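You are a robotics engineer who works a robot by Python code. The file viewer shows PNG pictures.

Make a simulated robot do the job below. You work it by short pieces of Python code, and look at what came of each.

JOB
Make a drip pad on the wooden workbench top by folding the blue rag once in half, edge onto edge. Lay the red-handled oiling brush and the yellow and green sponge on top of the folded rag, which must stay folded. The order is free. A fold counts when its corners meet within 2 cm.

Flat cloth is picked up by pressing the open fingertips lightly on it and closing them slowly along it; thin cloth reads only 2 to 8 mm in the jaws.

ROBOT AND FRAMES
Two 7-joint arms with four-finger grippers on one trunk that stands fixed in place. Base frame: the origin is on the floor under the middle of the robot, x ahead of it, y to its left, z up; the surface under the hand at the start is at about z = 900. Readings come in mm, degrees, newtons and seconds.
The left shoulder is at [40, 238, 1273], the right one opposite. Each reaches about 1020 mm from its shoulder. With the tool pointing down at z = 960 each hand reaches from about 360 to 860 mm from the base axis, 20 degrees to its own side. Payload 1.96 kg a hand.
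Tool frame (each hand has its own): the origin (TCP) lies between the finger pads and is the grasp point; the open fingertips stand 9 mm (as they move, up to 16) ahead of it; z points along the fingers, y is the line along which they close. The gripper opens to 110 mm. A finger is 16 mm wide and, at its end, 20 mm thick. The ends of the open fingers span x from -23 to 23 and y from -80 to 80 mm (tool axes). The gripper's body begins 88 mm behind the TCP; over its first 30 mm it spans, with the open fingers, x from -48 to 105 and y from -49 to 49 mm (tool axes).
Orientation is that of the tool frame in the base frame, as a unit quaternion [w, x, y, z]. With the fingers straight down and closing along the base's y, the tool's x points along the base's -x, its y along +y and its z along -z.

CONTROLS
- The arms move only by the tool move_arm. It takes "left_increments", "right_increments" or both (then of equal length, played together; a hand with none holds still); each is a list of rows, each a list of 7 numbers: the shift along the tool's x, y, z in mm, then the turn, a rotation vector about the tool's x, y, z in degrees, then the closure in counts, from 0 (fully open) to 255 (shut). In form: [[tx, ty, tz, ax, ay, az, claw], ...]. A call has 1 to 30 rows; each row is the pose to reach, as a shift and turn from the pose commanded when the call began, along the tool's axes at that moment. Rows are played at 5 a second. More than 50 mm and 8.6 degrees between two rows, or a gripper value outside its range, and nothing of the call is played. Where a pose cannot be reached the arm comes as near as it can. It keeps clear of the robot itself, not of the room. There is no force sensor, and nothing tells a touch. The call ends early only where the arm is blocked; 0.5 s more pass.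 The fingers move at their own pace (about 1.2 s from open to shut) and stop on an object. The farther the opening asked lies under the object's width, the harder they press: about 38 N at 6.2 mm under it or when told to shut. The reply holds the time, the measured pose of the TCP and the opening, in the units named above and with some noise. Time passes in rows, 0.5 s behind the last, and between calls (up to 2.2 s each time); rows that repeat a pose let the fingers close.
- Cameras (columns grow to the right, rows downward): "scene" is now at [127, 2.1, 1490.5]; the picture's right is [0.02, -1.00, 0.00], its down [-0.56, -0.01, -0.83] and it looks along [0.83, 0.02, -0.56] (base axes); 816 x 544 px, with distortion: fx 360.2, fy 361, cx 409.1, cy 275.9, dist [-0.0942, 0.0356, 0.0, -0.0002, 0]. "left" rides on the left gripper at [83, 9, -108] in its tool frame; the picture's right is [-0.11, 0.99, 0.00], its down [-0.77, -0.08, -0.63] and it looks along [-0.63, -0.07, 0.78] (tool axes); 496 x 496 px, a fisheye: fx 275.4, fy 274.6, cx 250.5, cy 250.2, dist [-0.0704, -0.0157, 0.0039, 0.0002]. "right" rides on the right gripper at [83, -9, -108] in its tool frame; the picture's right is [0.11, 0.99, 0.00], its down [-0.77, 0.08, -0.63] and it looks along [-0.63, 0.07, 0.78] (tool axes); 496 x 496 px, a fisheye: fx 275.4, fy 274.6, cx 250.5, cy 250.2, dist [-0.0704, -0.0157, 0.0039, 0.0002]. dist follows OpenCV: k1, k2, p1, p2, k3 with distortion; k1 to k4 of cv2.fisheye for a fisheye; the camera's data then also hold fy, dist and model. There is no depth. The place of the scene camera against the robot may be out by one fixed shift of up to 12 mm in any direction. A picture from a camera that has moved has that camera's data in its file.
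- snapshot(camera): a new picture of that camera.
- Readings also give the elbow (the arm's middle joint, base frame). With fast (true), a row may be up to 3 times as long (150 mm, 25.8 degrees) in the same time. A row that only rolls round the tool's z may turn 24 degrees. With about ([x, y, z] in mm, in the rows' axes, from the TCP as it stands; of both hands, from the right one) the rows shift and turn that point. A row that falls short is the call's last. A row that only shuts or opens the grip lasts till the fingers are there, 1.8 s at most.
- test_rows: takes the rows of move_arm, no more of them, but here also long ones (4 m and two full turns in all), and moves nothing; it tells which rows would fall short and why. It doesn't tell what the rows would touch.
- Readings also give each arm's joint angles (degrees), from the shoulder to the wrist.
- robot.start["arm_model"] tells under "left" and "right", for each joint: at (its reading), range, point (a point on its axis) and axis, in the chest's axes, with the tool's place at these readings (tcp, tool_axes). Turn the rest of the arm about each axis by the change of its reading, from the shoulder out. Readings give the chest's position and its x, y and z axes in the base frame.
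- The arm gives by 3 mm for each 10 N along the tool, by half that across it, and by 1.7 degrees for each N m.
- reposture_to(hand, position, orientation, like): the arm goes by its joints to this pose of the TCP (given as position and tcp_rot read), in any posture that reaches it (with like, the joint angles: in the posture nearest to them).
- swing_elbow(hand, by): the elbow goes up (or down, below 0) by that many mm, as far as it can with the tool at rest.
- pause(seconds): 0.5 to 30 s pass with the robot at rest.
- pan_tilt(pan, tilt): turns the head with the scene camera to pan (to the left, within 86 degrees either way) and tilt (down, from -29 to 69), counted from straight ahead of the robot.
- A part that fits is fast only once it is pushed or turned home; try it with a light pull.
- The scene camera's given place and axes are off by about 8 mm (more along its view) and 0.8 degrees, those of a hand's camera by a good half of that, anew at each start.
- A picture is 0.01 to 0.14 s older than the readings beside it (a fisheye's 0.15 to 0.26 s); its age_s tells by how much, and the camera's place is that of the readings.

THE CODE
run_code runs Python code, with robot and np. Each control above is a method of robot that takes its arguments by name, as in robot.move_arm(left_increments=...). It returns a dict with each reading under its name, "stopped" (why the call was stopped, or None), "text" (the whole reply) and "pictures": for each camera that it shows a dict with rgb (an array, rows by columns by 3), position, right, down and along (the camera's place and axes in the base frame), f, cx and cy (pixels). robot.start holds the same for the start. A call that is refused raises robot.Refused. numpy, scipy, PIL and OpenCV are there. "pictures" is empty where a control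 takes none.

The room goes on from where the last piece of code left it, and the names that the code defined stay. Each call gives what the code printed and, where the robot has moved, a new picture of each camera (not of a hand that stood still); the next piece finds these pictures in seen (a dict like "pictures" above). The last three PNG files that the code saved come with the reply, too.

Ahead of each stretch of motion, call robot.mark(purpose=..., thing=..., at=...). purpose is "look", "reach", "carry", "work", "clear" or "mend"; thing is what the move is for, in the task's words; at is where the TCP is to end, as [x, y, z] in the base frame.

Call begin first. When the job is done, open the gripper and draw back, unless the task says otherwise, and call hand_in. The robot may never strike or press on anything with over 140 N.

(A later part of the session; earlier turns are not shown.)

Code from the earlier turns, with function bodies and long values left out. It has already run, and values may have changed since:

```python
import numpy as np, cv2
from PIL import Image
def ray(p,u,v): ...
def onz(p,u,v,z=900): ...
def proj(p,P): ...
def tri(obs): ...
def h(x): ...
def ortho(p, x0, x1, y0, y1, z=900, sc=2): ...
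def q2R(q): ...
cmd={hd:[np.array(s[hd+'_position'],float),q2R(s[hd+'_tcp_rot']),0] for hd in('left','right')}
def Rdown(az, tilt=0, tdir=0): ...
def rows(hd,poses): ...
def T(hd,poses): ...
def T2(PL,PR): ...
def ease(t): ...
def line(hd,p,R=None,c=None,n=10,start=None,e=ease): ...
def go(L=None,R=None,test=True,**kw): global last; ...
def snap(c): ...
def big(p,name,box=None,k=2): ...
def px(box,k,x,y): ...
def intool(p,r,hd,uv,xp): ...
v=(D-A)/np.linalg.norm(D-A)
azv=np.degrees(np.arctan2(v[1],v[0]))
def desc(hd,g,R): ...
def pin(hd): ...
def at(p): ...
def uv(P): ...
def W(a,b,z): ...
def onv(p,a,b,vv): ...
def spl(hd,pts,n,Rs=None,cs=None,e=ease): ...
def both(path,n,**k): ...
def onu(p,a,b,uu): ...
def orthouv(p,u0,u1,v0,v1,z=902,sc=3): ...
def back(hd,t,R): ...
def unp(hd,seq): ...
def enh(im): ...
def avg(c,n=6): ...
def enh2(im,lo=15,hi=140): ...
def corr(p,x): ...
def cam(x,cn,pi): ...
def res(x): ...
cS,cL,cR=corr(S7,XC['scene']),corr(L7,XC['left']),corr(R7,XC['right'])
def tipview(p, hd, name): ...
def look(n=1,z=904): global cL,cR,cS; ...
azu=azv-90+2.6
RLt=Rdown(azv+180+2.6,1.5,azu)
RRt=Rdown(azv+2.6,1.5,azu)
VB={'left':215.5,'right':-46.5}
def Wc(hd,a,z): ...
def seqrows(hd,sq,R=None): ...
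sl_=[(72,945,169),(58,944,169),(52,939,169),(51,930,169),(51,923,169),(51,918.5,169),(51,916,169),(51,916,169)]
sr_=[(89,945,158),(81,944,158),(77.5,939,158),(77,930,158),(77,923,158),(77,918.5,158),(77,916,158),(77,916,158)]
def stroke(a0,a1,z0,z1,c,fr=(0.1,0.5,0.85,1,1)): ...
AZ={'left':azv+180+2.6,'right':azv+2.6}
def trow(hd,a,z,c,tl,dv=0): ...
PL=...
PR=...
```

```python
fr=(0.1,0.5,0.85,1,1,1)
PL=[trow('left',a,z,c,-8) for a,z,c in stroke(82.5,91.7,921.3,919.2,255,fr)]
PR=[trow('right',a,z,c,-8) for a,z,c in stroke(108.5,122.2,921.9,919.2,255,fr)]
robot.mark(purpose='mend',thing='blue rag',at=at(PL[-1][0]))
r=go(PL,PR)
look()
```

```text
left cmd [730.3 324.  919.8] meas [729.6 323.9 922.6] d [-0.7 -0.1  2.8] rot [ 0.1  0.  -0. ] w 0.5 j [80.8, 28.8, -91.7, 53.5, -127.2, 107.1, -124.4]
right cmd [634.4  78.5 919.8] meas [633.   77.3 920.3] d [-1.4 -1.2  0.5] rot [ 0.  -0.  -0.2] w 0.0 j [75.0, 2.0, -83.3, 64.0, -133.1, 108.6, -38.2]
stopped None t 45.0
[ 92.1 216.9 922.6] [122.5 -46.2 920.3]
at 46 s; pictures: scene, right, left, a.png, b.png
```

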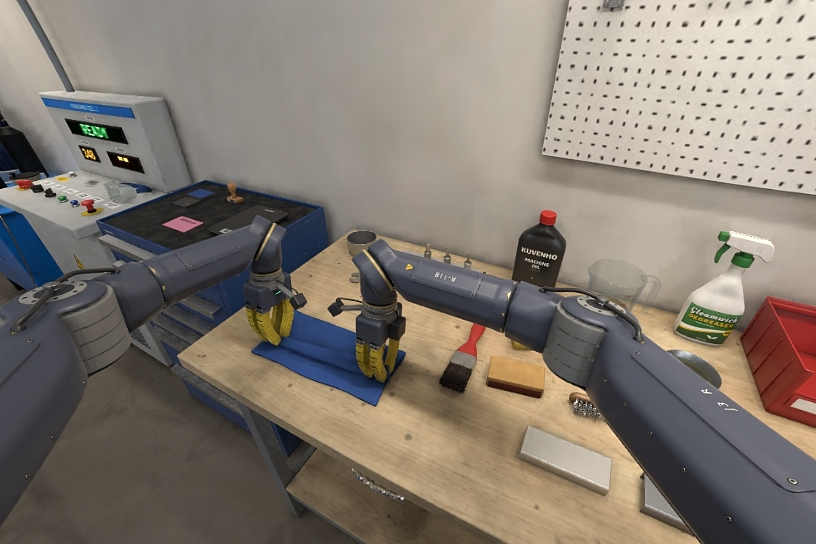

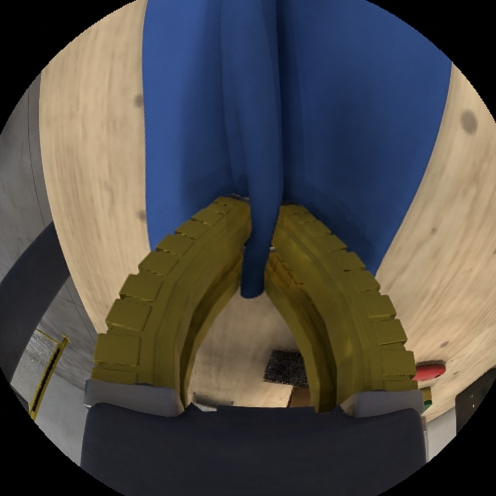

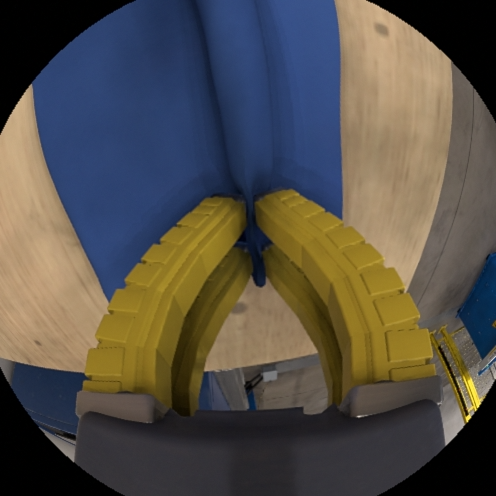

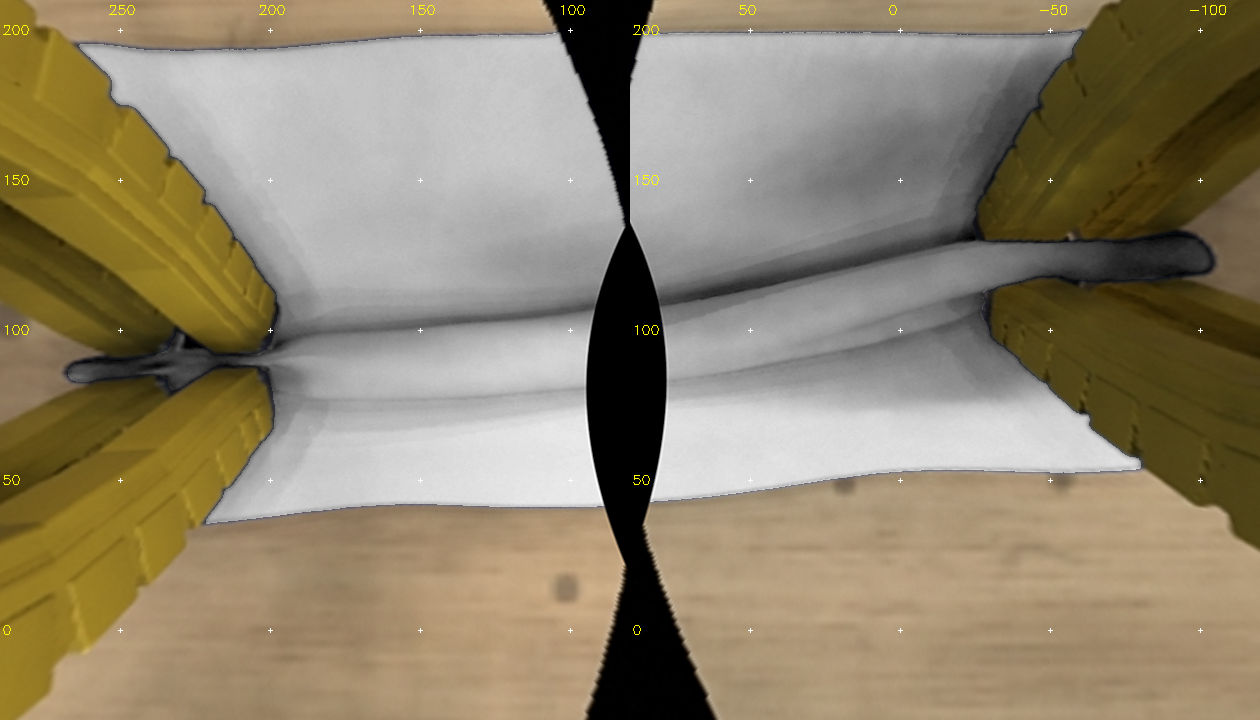

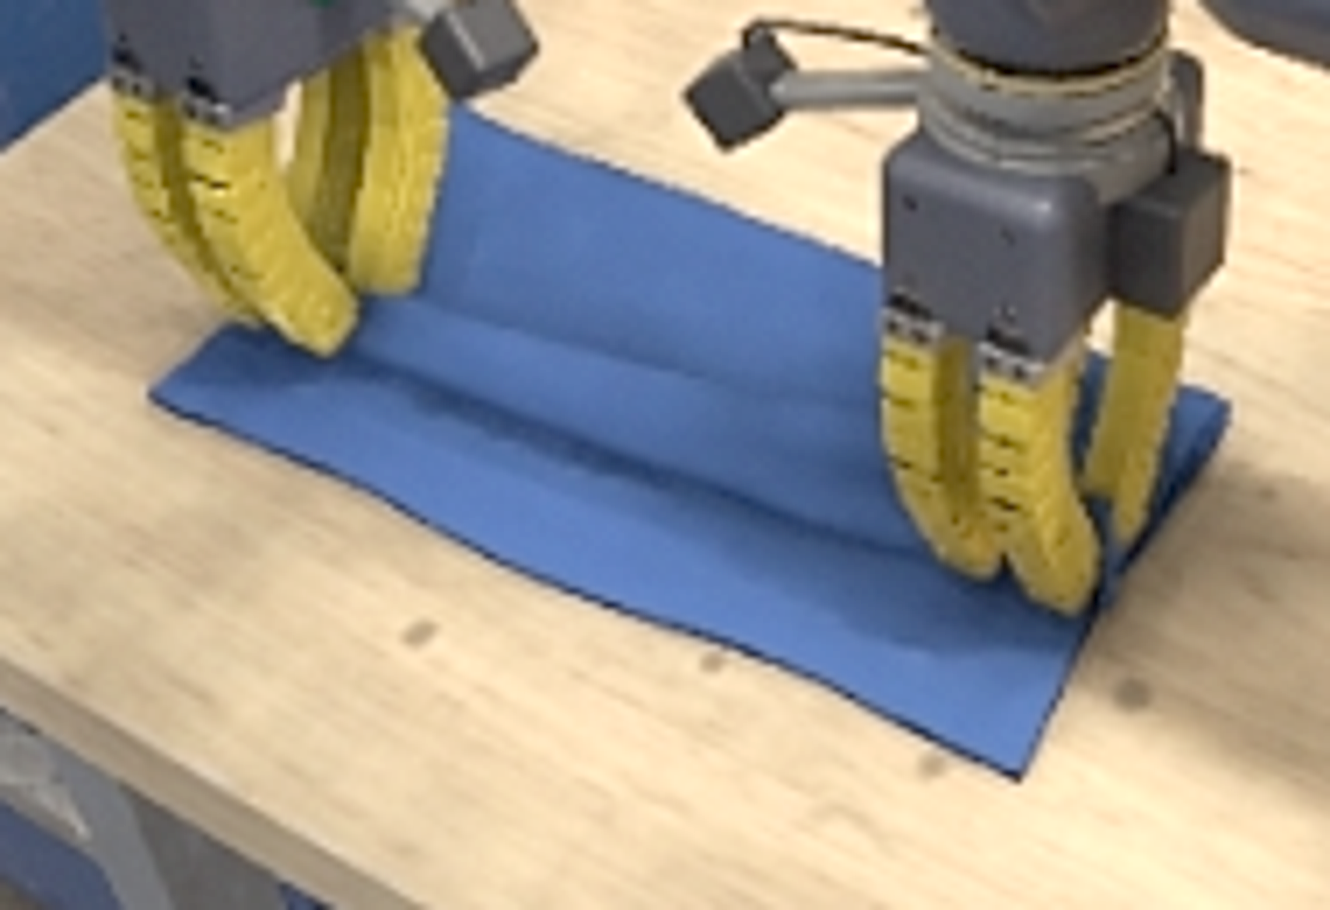

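```python
PL=[trow('left',a,z,255,t) for a,z,t in((91.5,923,-7),(90.5,929,-4.5),(89,935,-2),(88,938,0))]
PR=[trow('right',a,z,255,t) for a,z,t in((122,923,-7),(120.5,929,-4.5),(119,935,-2),(118,938,0))]
robot.mark(purpose='mend',thing='blue rag',at=at(PL[-1][0]))
r=go(PL,PR)
look()
big(cS,'c.png',(340,345,420,415),14)
```

```text
left cmd [727.  325.6 938.6] meas [725.9 326.8 938.5] d [-1.1  1.2 -0.1] rot [ 0.2 -0.  -0.1] w 0.0 j [78.8, 35.4, -85.2, 65.4, -129.6, 102.3, -117.2]
right cmd [630.6  80.3 938.6] meas [630.7  80.  936.1] d [ 0.1 -0.3 -2.5] rot [ 0.1  0.2 -0.3] w 0.0 j [77.0, 2.9, -85.5, 71.5, -138.1, 108.6, -31.0]
stopped None t 47.1
[ 87.5 217.7 938.5] [119.2 -44.9 936.1]
at 48 s; pictures: scene, right, left, a.png, b.png, c.png
```

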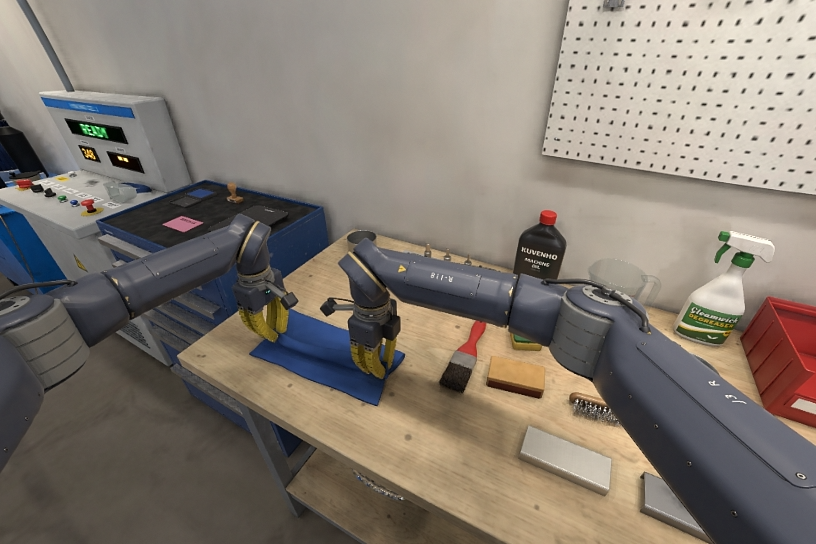

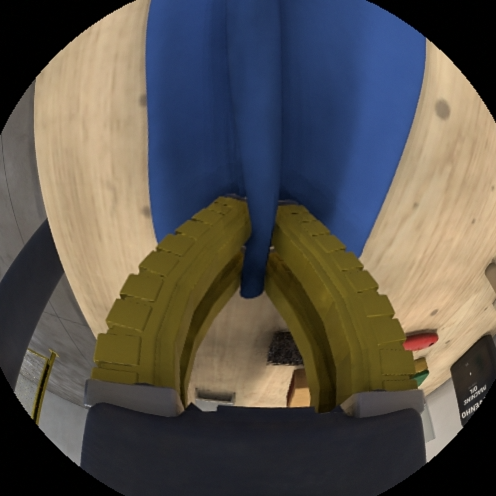

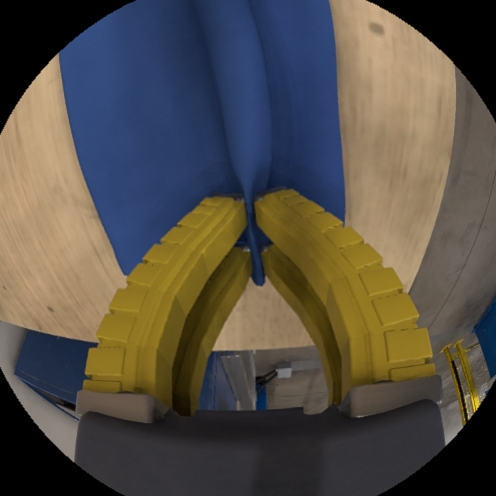

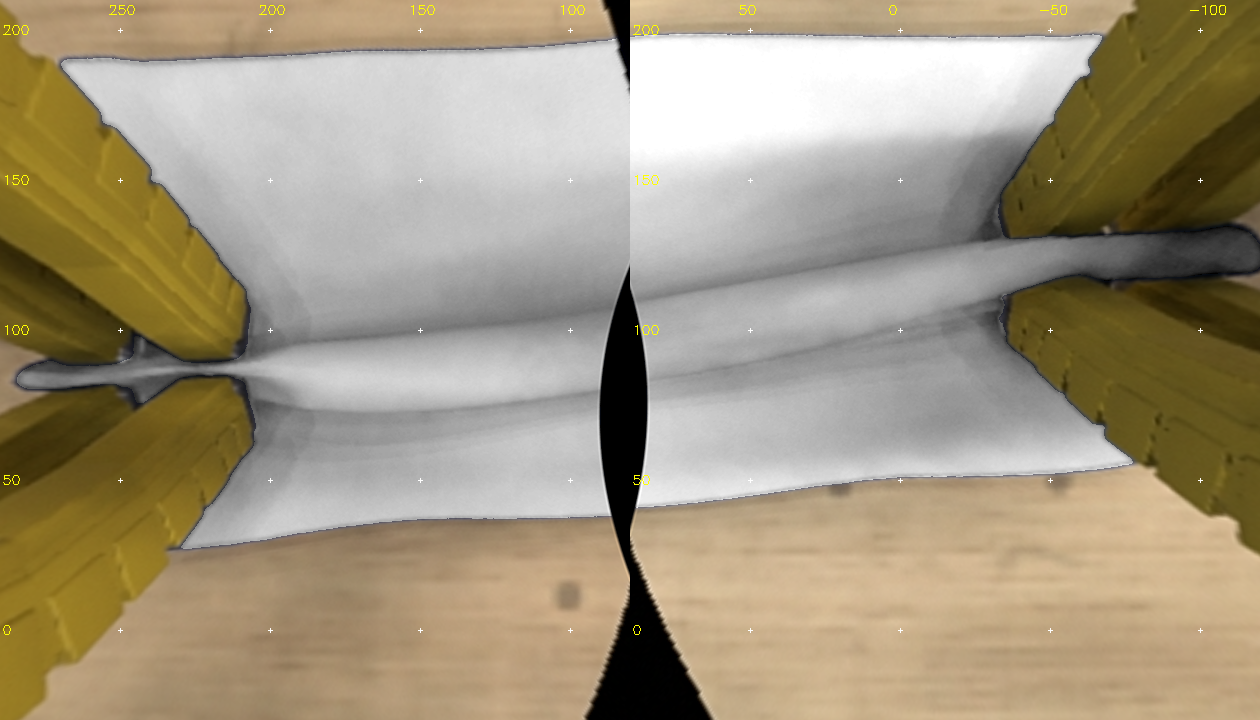

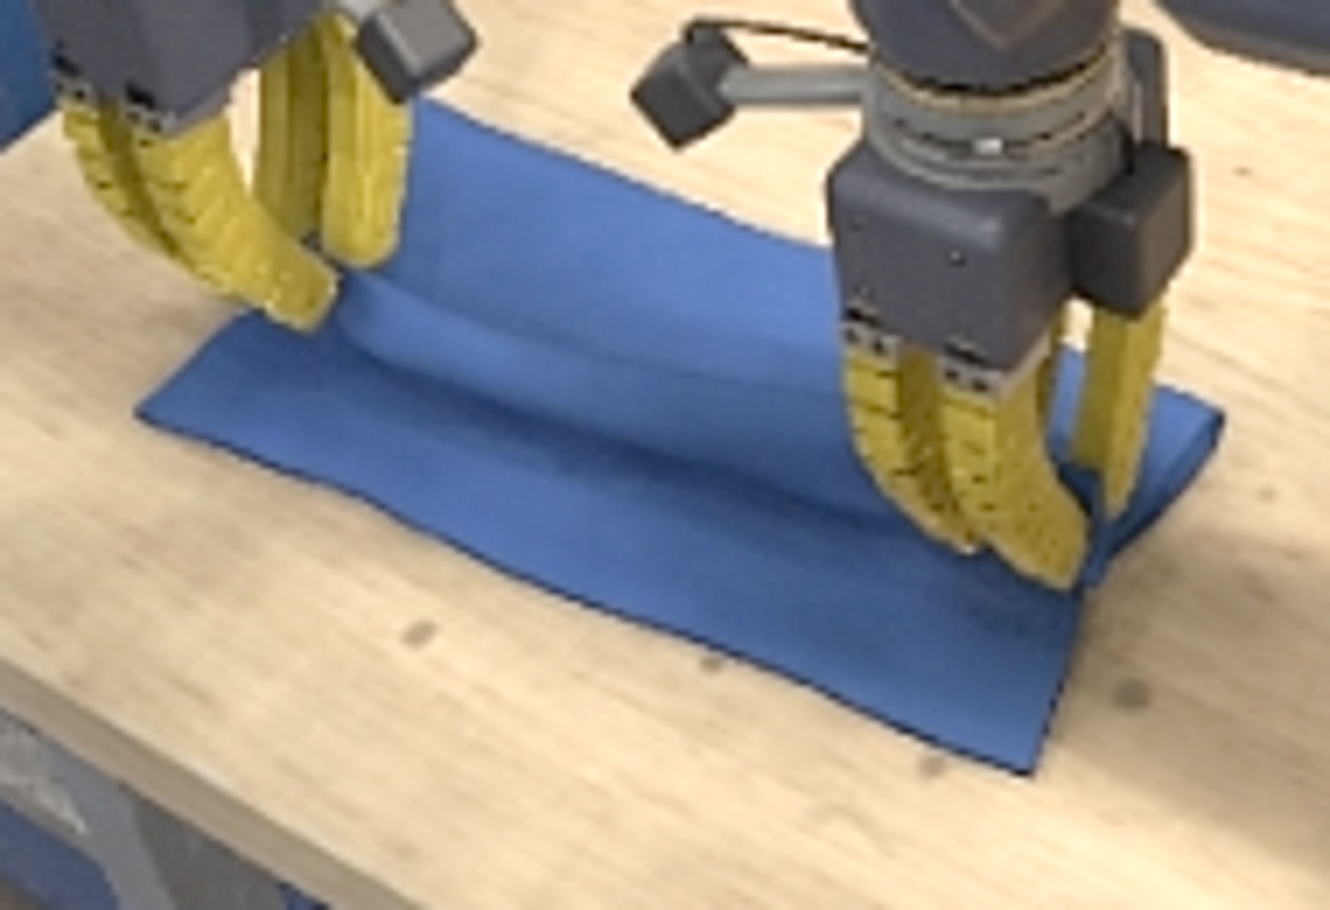

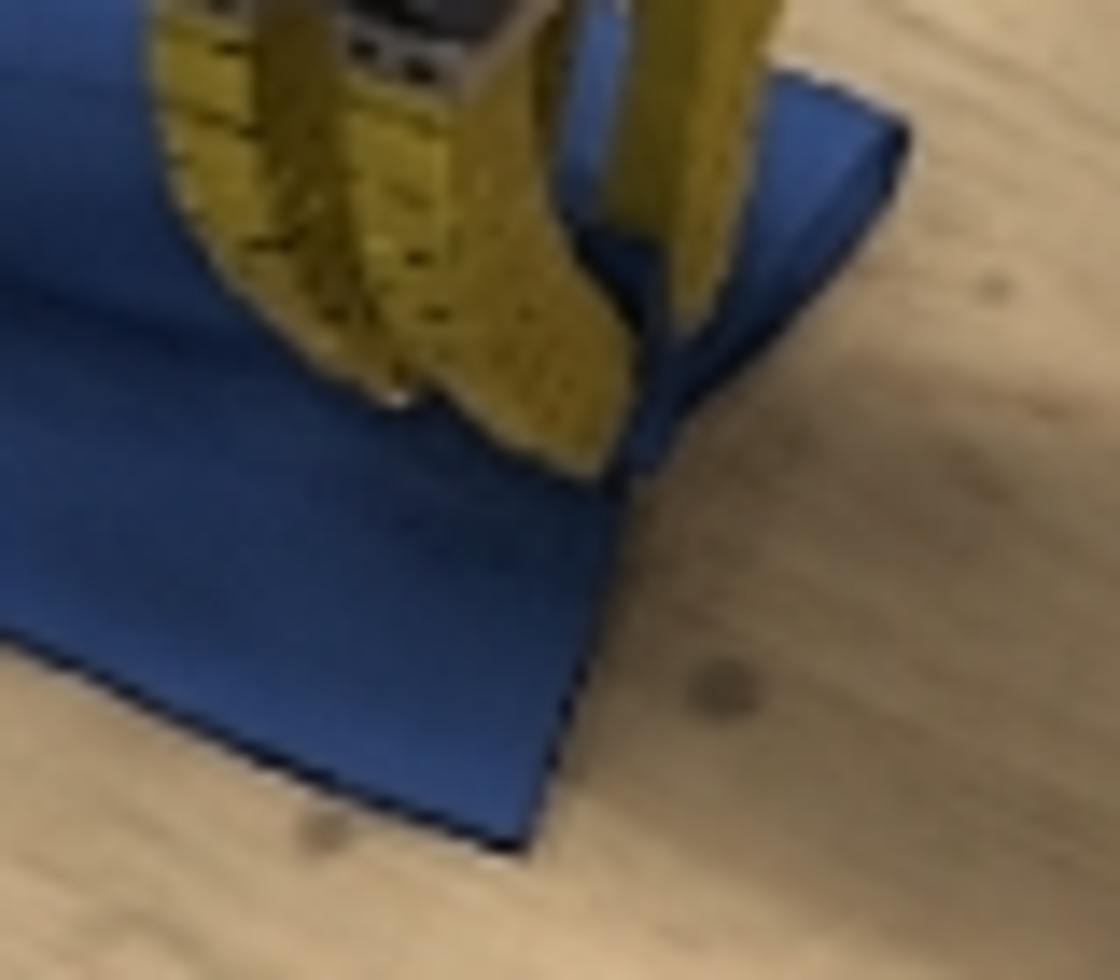

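```python
robot.mark(purpose='mend',thing='blue rag',at=at(cmd['right'][0]))
r=go(None,[(cmd['right'][0],cmd['right'][1],216)])
look()
big(cS,'c.png',(340,345,420,415),14)
```

```text
right cmd [630.6  80.3 938.6] meas [630.4  80.3 936.3] d [-0.2 -0.  -2.3] rot [0.3 0.2 0.2] w 16.4 j [77.0, 2.8, -85.6, 71.4, -137.9, 108.5, -31.5]
stopped None t 49.6
[ 87.3 217.8 938.8] [118.8 -44.8 936.3]
at 50 s; pictures: scene, right, a.png, b.png, c.png
```

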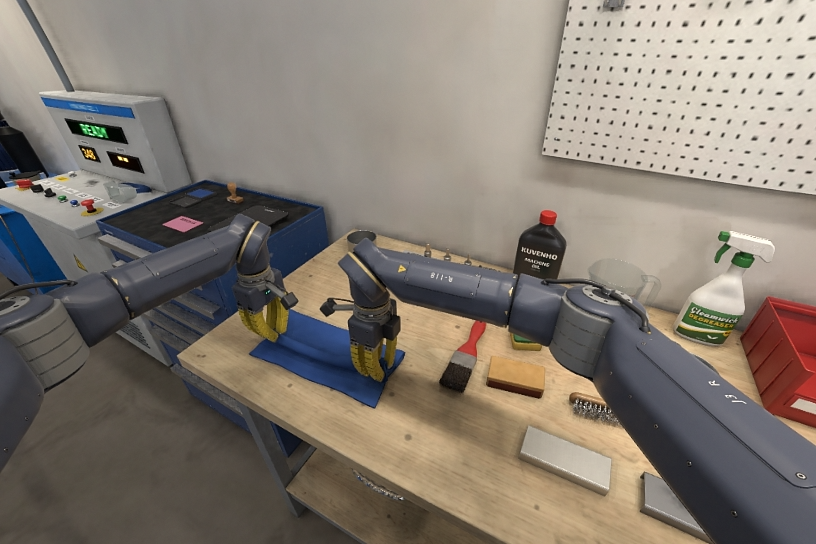

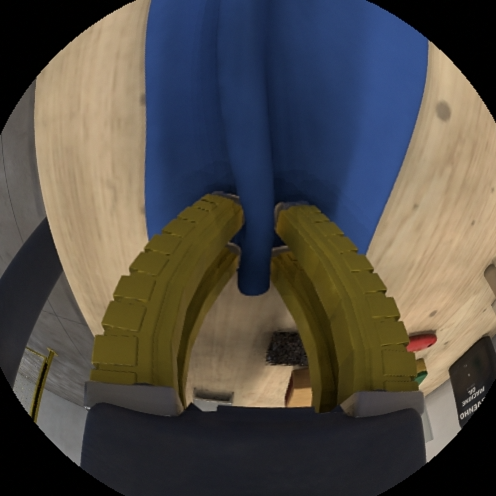

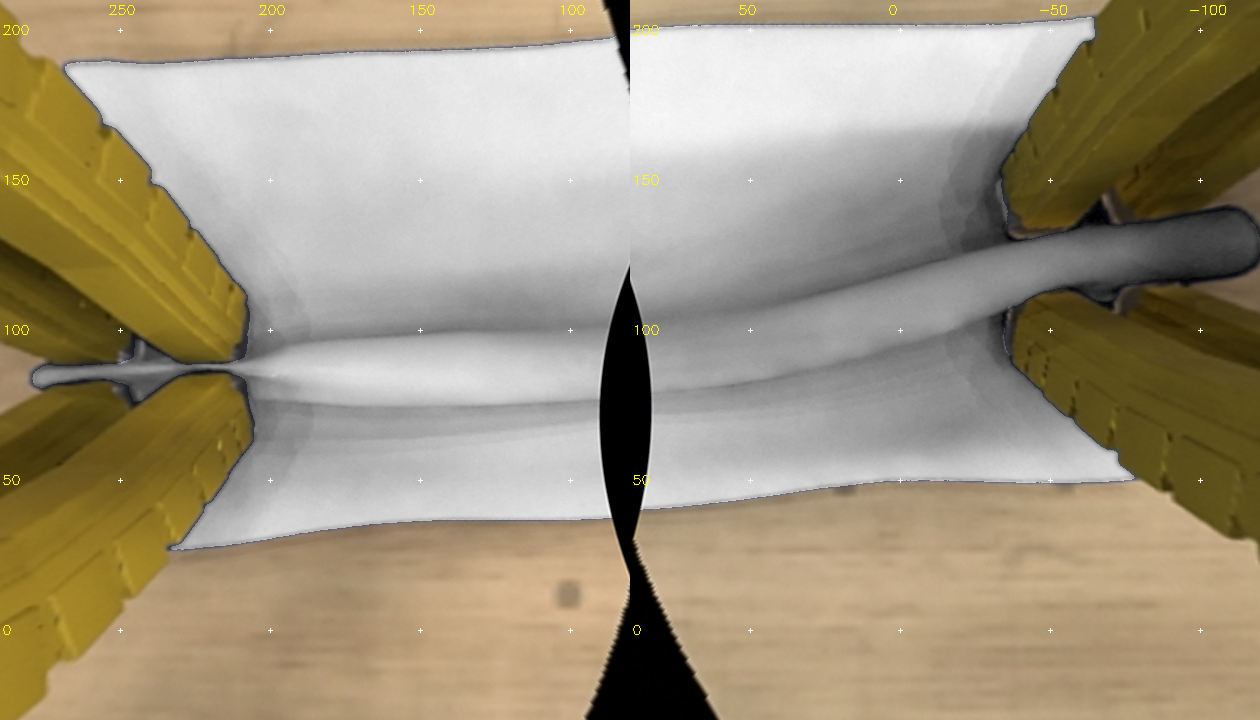

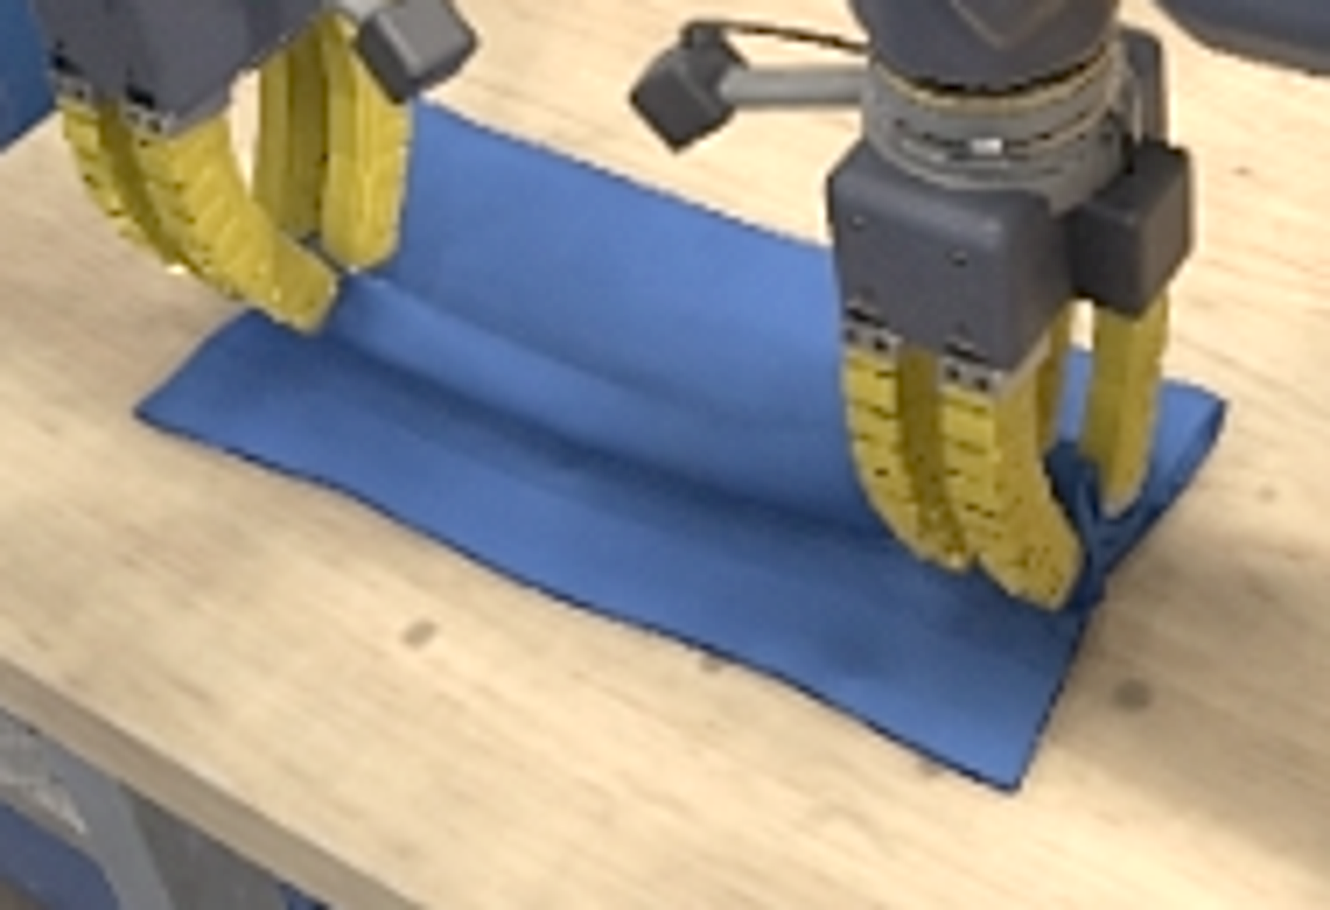

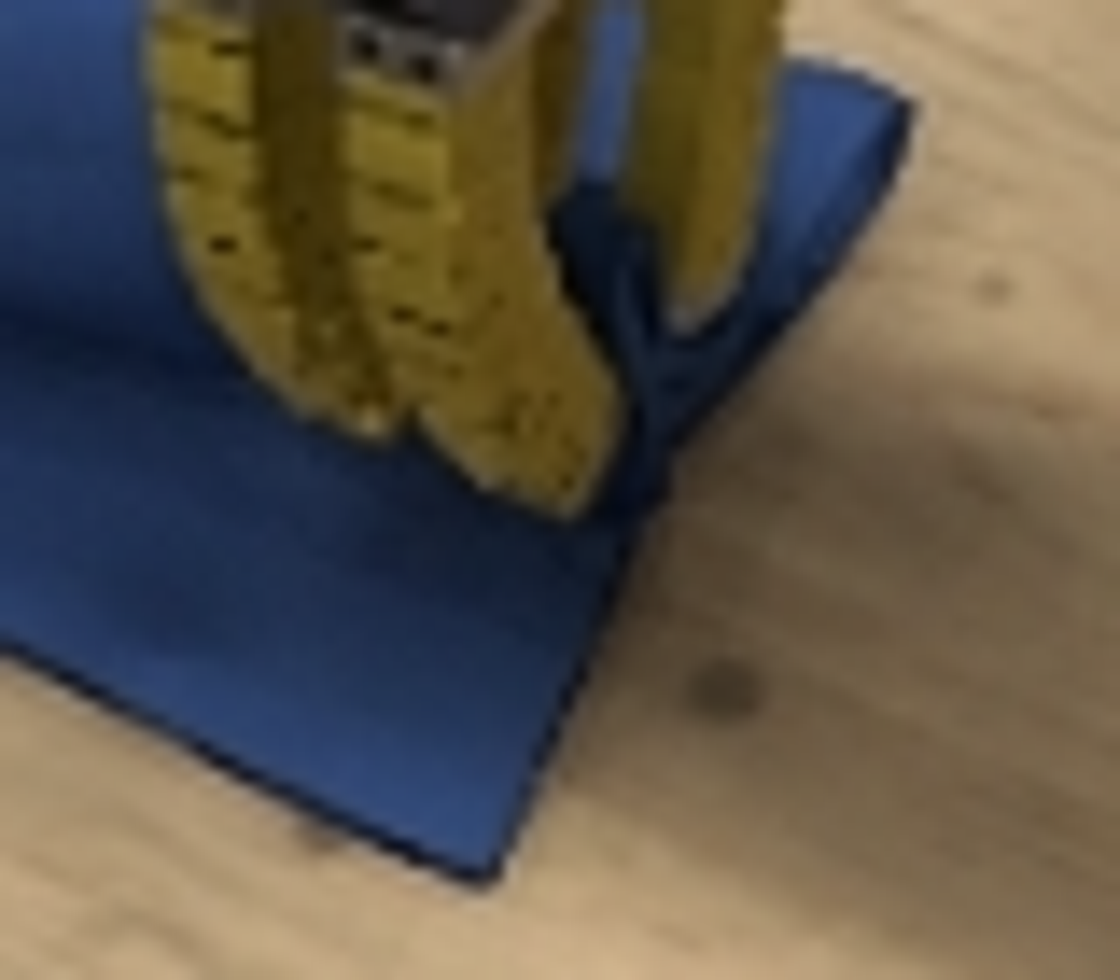

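```python
bc=(340,345)
m=(cR['rgb'][...,2].astype(int)-cR['rgb'][...,0])>8
ys,xs=np.nonzero(m[270:310,235:275]); print('top px',xs[ys==ys.max()].mean()+235,ys.max()+270)
X,e_=tri([(cS,*px(bc,14,615,195)),(cR,255,295.3)]); print('loop top',uv(X),e_)
for nm,x_,y_ in(('corner',490,885),('e',570,690),('e',640,525),('e',700,420),('e',780,310),('e',860,210),('fold',905,150)):
    print(nm,uv(onz(cS,*px(bc,14,x_,y_),900.5)))
for nm,x_,y_ in(('flap',640,515),('flap',668,480),('lipmain',690,350),('top',615,195),('foldtop',912,103)):
    print(nm,[onv(cS,*px(bc,14,x_,y_),vv) for vv in(-68,-73,-78)])
def tipz(p,hd,name): return tipview(p,hd,name)
Image.fromarray(enh2(np.array(Image.fromarray(avg('scene',4)['rgb']).crop((240,310,320,370)).resize((1280,960),Image.BICUBIC)),hi=170)).save('a.png')
Image.fromarray(enh2(np.array(Image.fromarray(avg('scene',4)['rgb']).crop((362,345,412,400)).resize((900,990),Image.BICUBIC)),hi=110)).save('b.png')
Image.fromarray(enh2(np.array(Image.fromarray(avg('left',2)['rgb']).crop((190,130,320,310)).resize((780,1080),Image.BICUBIC)),hi=170)).save('c.png')
```

```text
top px 252.0 294
loop top [122.6 -60.6 957.5] [0.33566149747946666, 0.33566149747952545]
corner [ 51.2 -81.9 900.5]
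e [ 83.8 -74.3 900.5]
e [113.4 -67.7 900.5]
e [134.3 -65.4 900.5]
e [158.3 -65.1 900.5]
e [181.7 -65.8 900.5]
fold [196.  -65.9 900.5]
flap [array([113.1, -68. , 903.1]), array([105.9, -73. , 914. ]), array([ 98.6, -78. , 924.8])]
flap [array([120.9, -68. , 902.6]), array([113.5, -73. , 913.4]), array([106.1, -78. , 924.3])]
lipmain [array([128.7, -68. , 923.2]), array([121.1, -73. , 933.7]), array([113.6, -78. , 944.1])]
top [array([112.3, -68. , 971.7]), array([105. , -73. , 981.3]), array([ 97.8, -78. , 990.8])]
foldtop [array([194.7, -68. , 913.3]), array([185.9, -73. , 924. ]), array([177.2, -78. , 934.6])]
at 55 s; pictures: a.png, b.png, c.png
```

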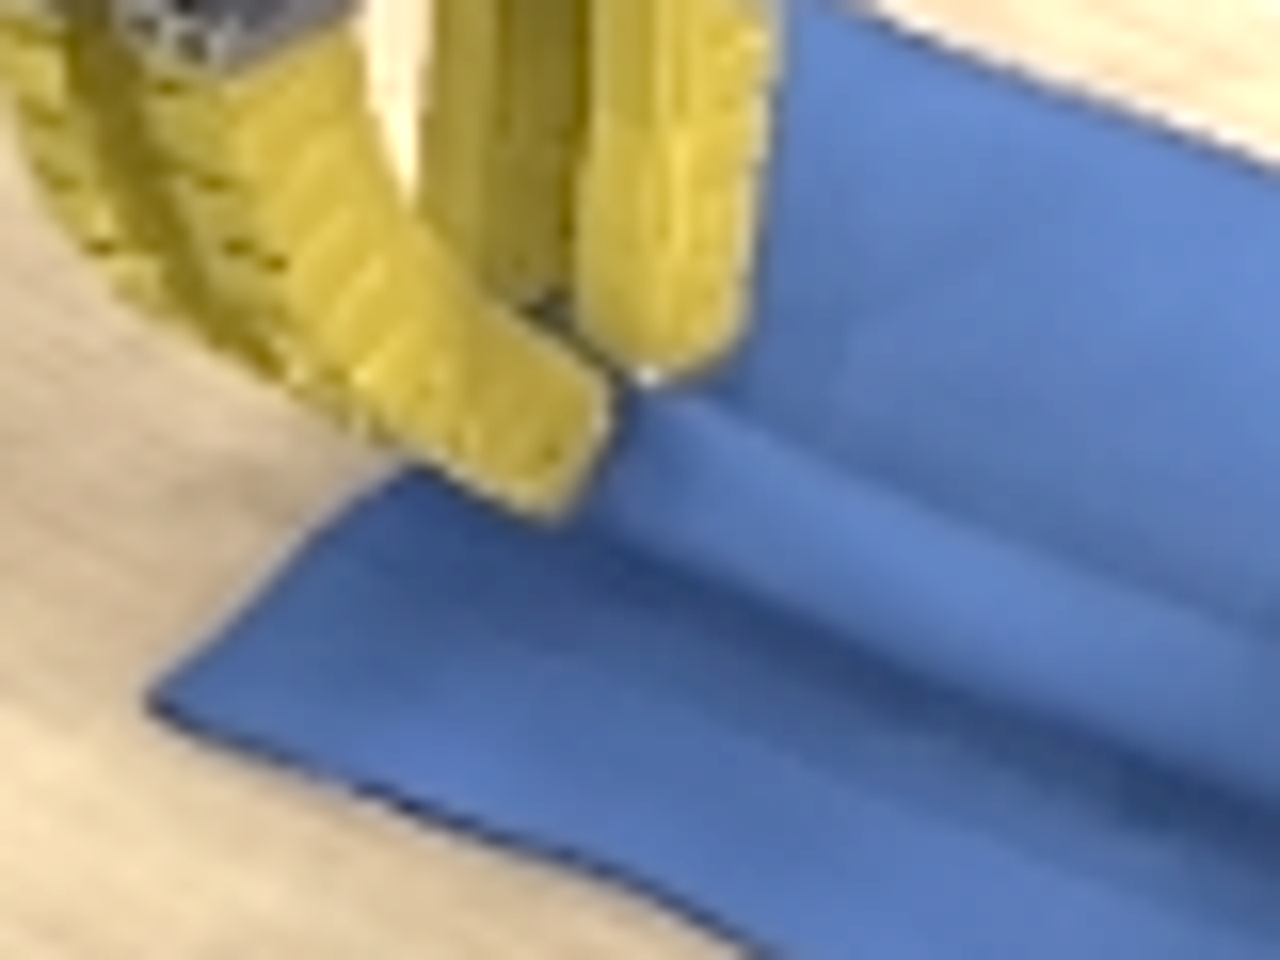

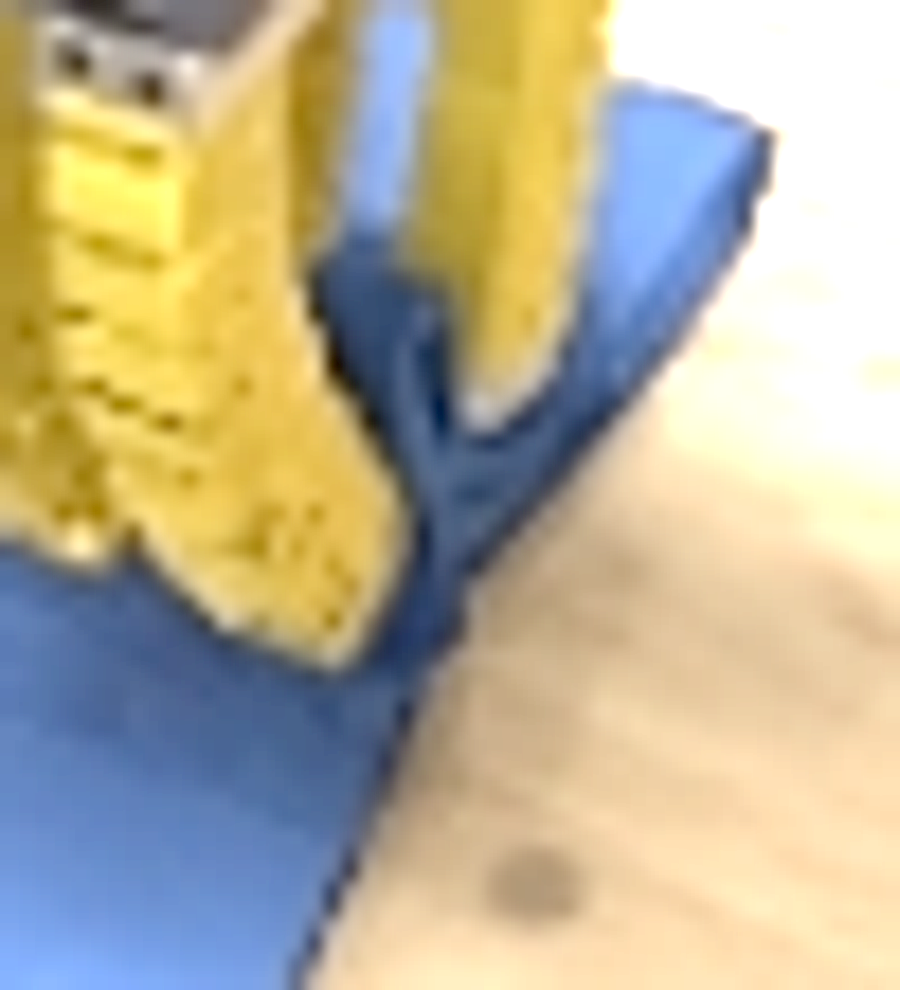

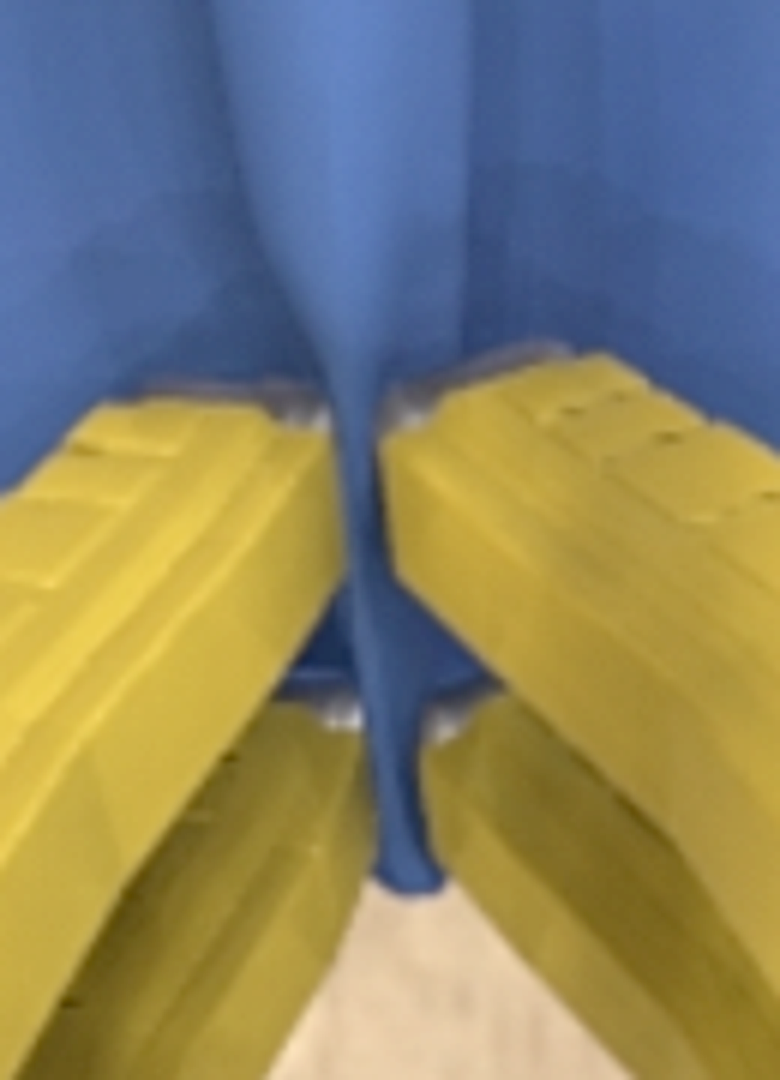

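```python
robot.mark(purpose='mend',thing='blue rag',at=at(cmd['right'][0]))
r=go(None,[(cmd['right'][0],cmd['right'][1],c) for c in(235,255)],test=False)
p_,_=snap('left')
Image.fromarray(enh2(np.array(Image.fromarray(p_['rgb']).crop((190,130,320,310)).resize((780,1080),Image.BICUBIC)),hi=170)).save('c.png')
```

```text
right cmd [630.6  80.3 938.6] meas [630.4  80.3 936.3] d [-0.2 -0.  -2.3] rot [0.3 0.2 0.2] w 8.7 j [77.0, 2.8, -85.6, 71.4, -137.9, 108.5, -31.5]
stopped None t 61.1
at 61 s; pictures: scene, right, c.png
```

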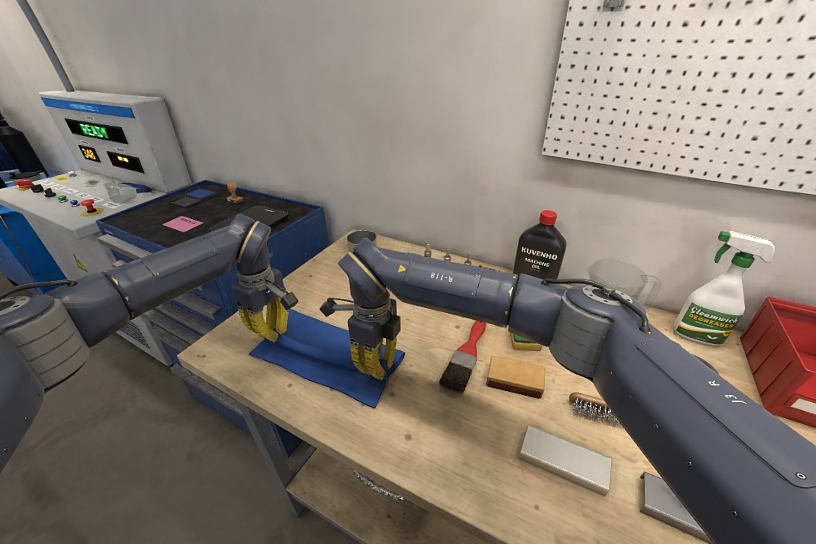

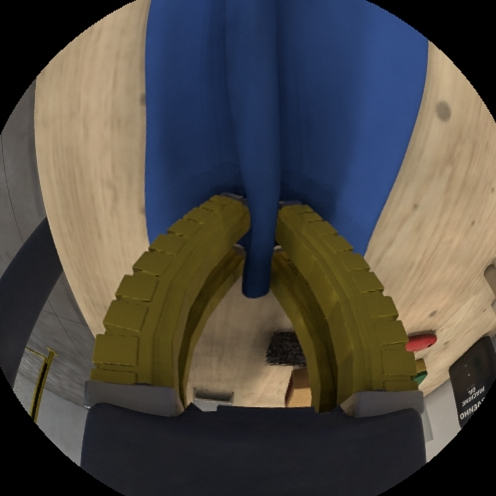

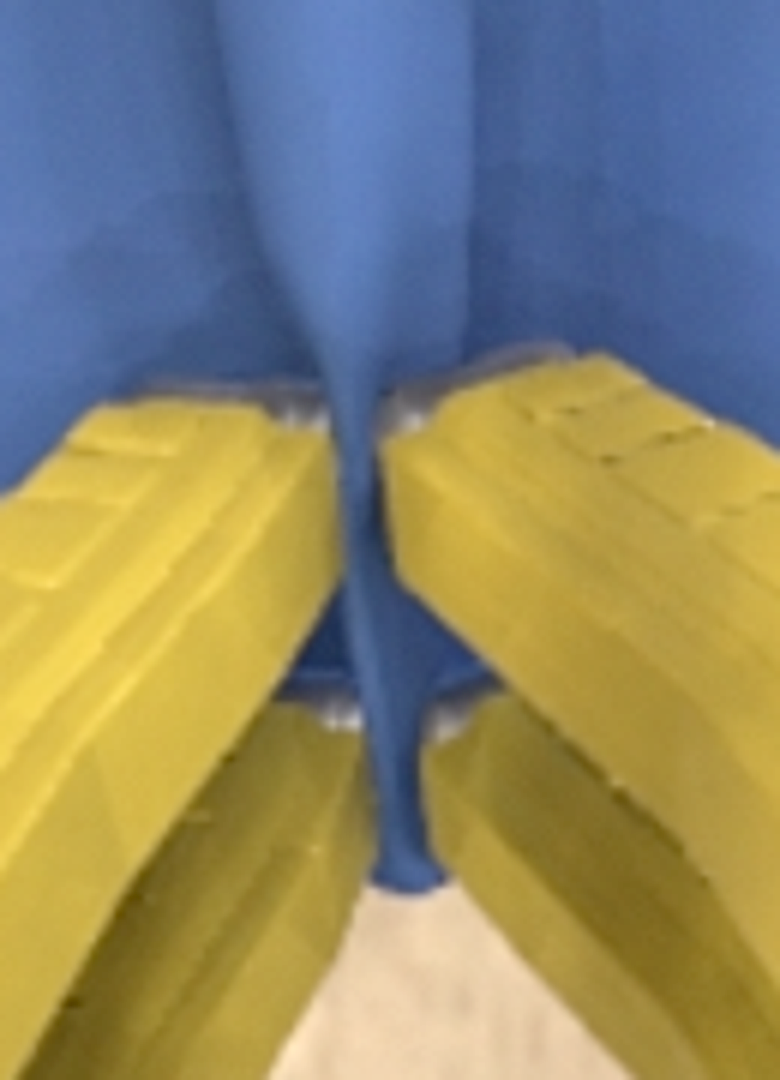

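```python
azu=azv-90+4.3; AZ={'left':azv+180+4.3,'right':azv+4.3}
def Wm(hd,a,b,z): return W(a+0.8,b,z+(0.3 if hd=='left' else 1.5))
RLn,RRn=Rdown(AZ['left']),Rdown(AZ['right'])
PL=spl('left',[Wm('left',83,217.3,958),Wm('left',60,215.3,971),Wm('left',32,213,973)],9,Rs=[RLn]*3)
PR=spl('right',[Wm('right',113,-45.2,951),Wm('right',88,-46.8,961),Wm('right',59,-48.5,962)],9,Rs=[RRn]*3)
robot.mark(purpose='mend',thing='blue rag',at=at(PL[-1][0]))
r=go(PL,PR)
look()
Image.fromarray(enh2(np.array(Image.fromarray(cS['rgb']).crop((340,350,410,415)).resize((980,910),Image.BICUBIC)),hi=120)).save('c.png')
```

```text
left cmd [675.4 348.3 973.3] meas [673.9 348.1 973.2] d [-1.5 -0.2 -0.1] rot [ 0.   0.  -0.3] w 0.2 j [80.9, 44.0, -85.5, 80.0, -129.6, 105.4, -111.4]
right cmd [576.5 104.7 963.5] meas [575.9 103.4 962.8] d [-0.6 -1.3 -0.7] rot [ 0.3  0.2 -0.1] w 8.7 j [78.0, 2.8, -85.1, 81.8, -139.3, 112.7, -24.7]
stopped None t 63.9
[ 31.6 212.1 973.2] [ 59.8 -50.  962.8]
at 65 s; pictures: scene, right, left, a.png, b.png, c.png
```

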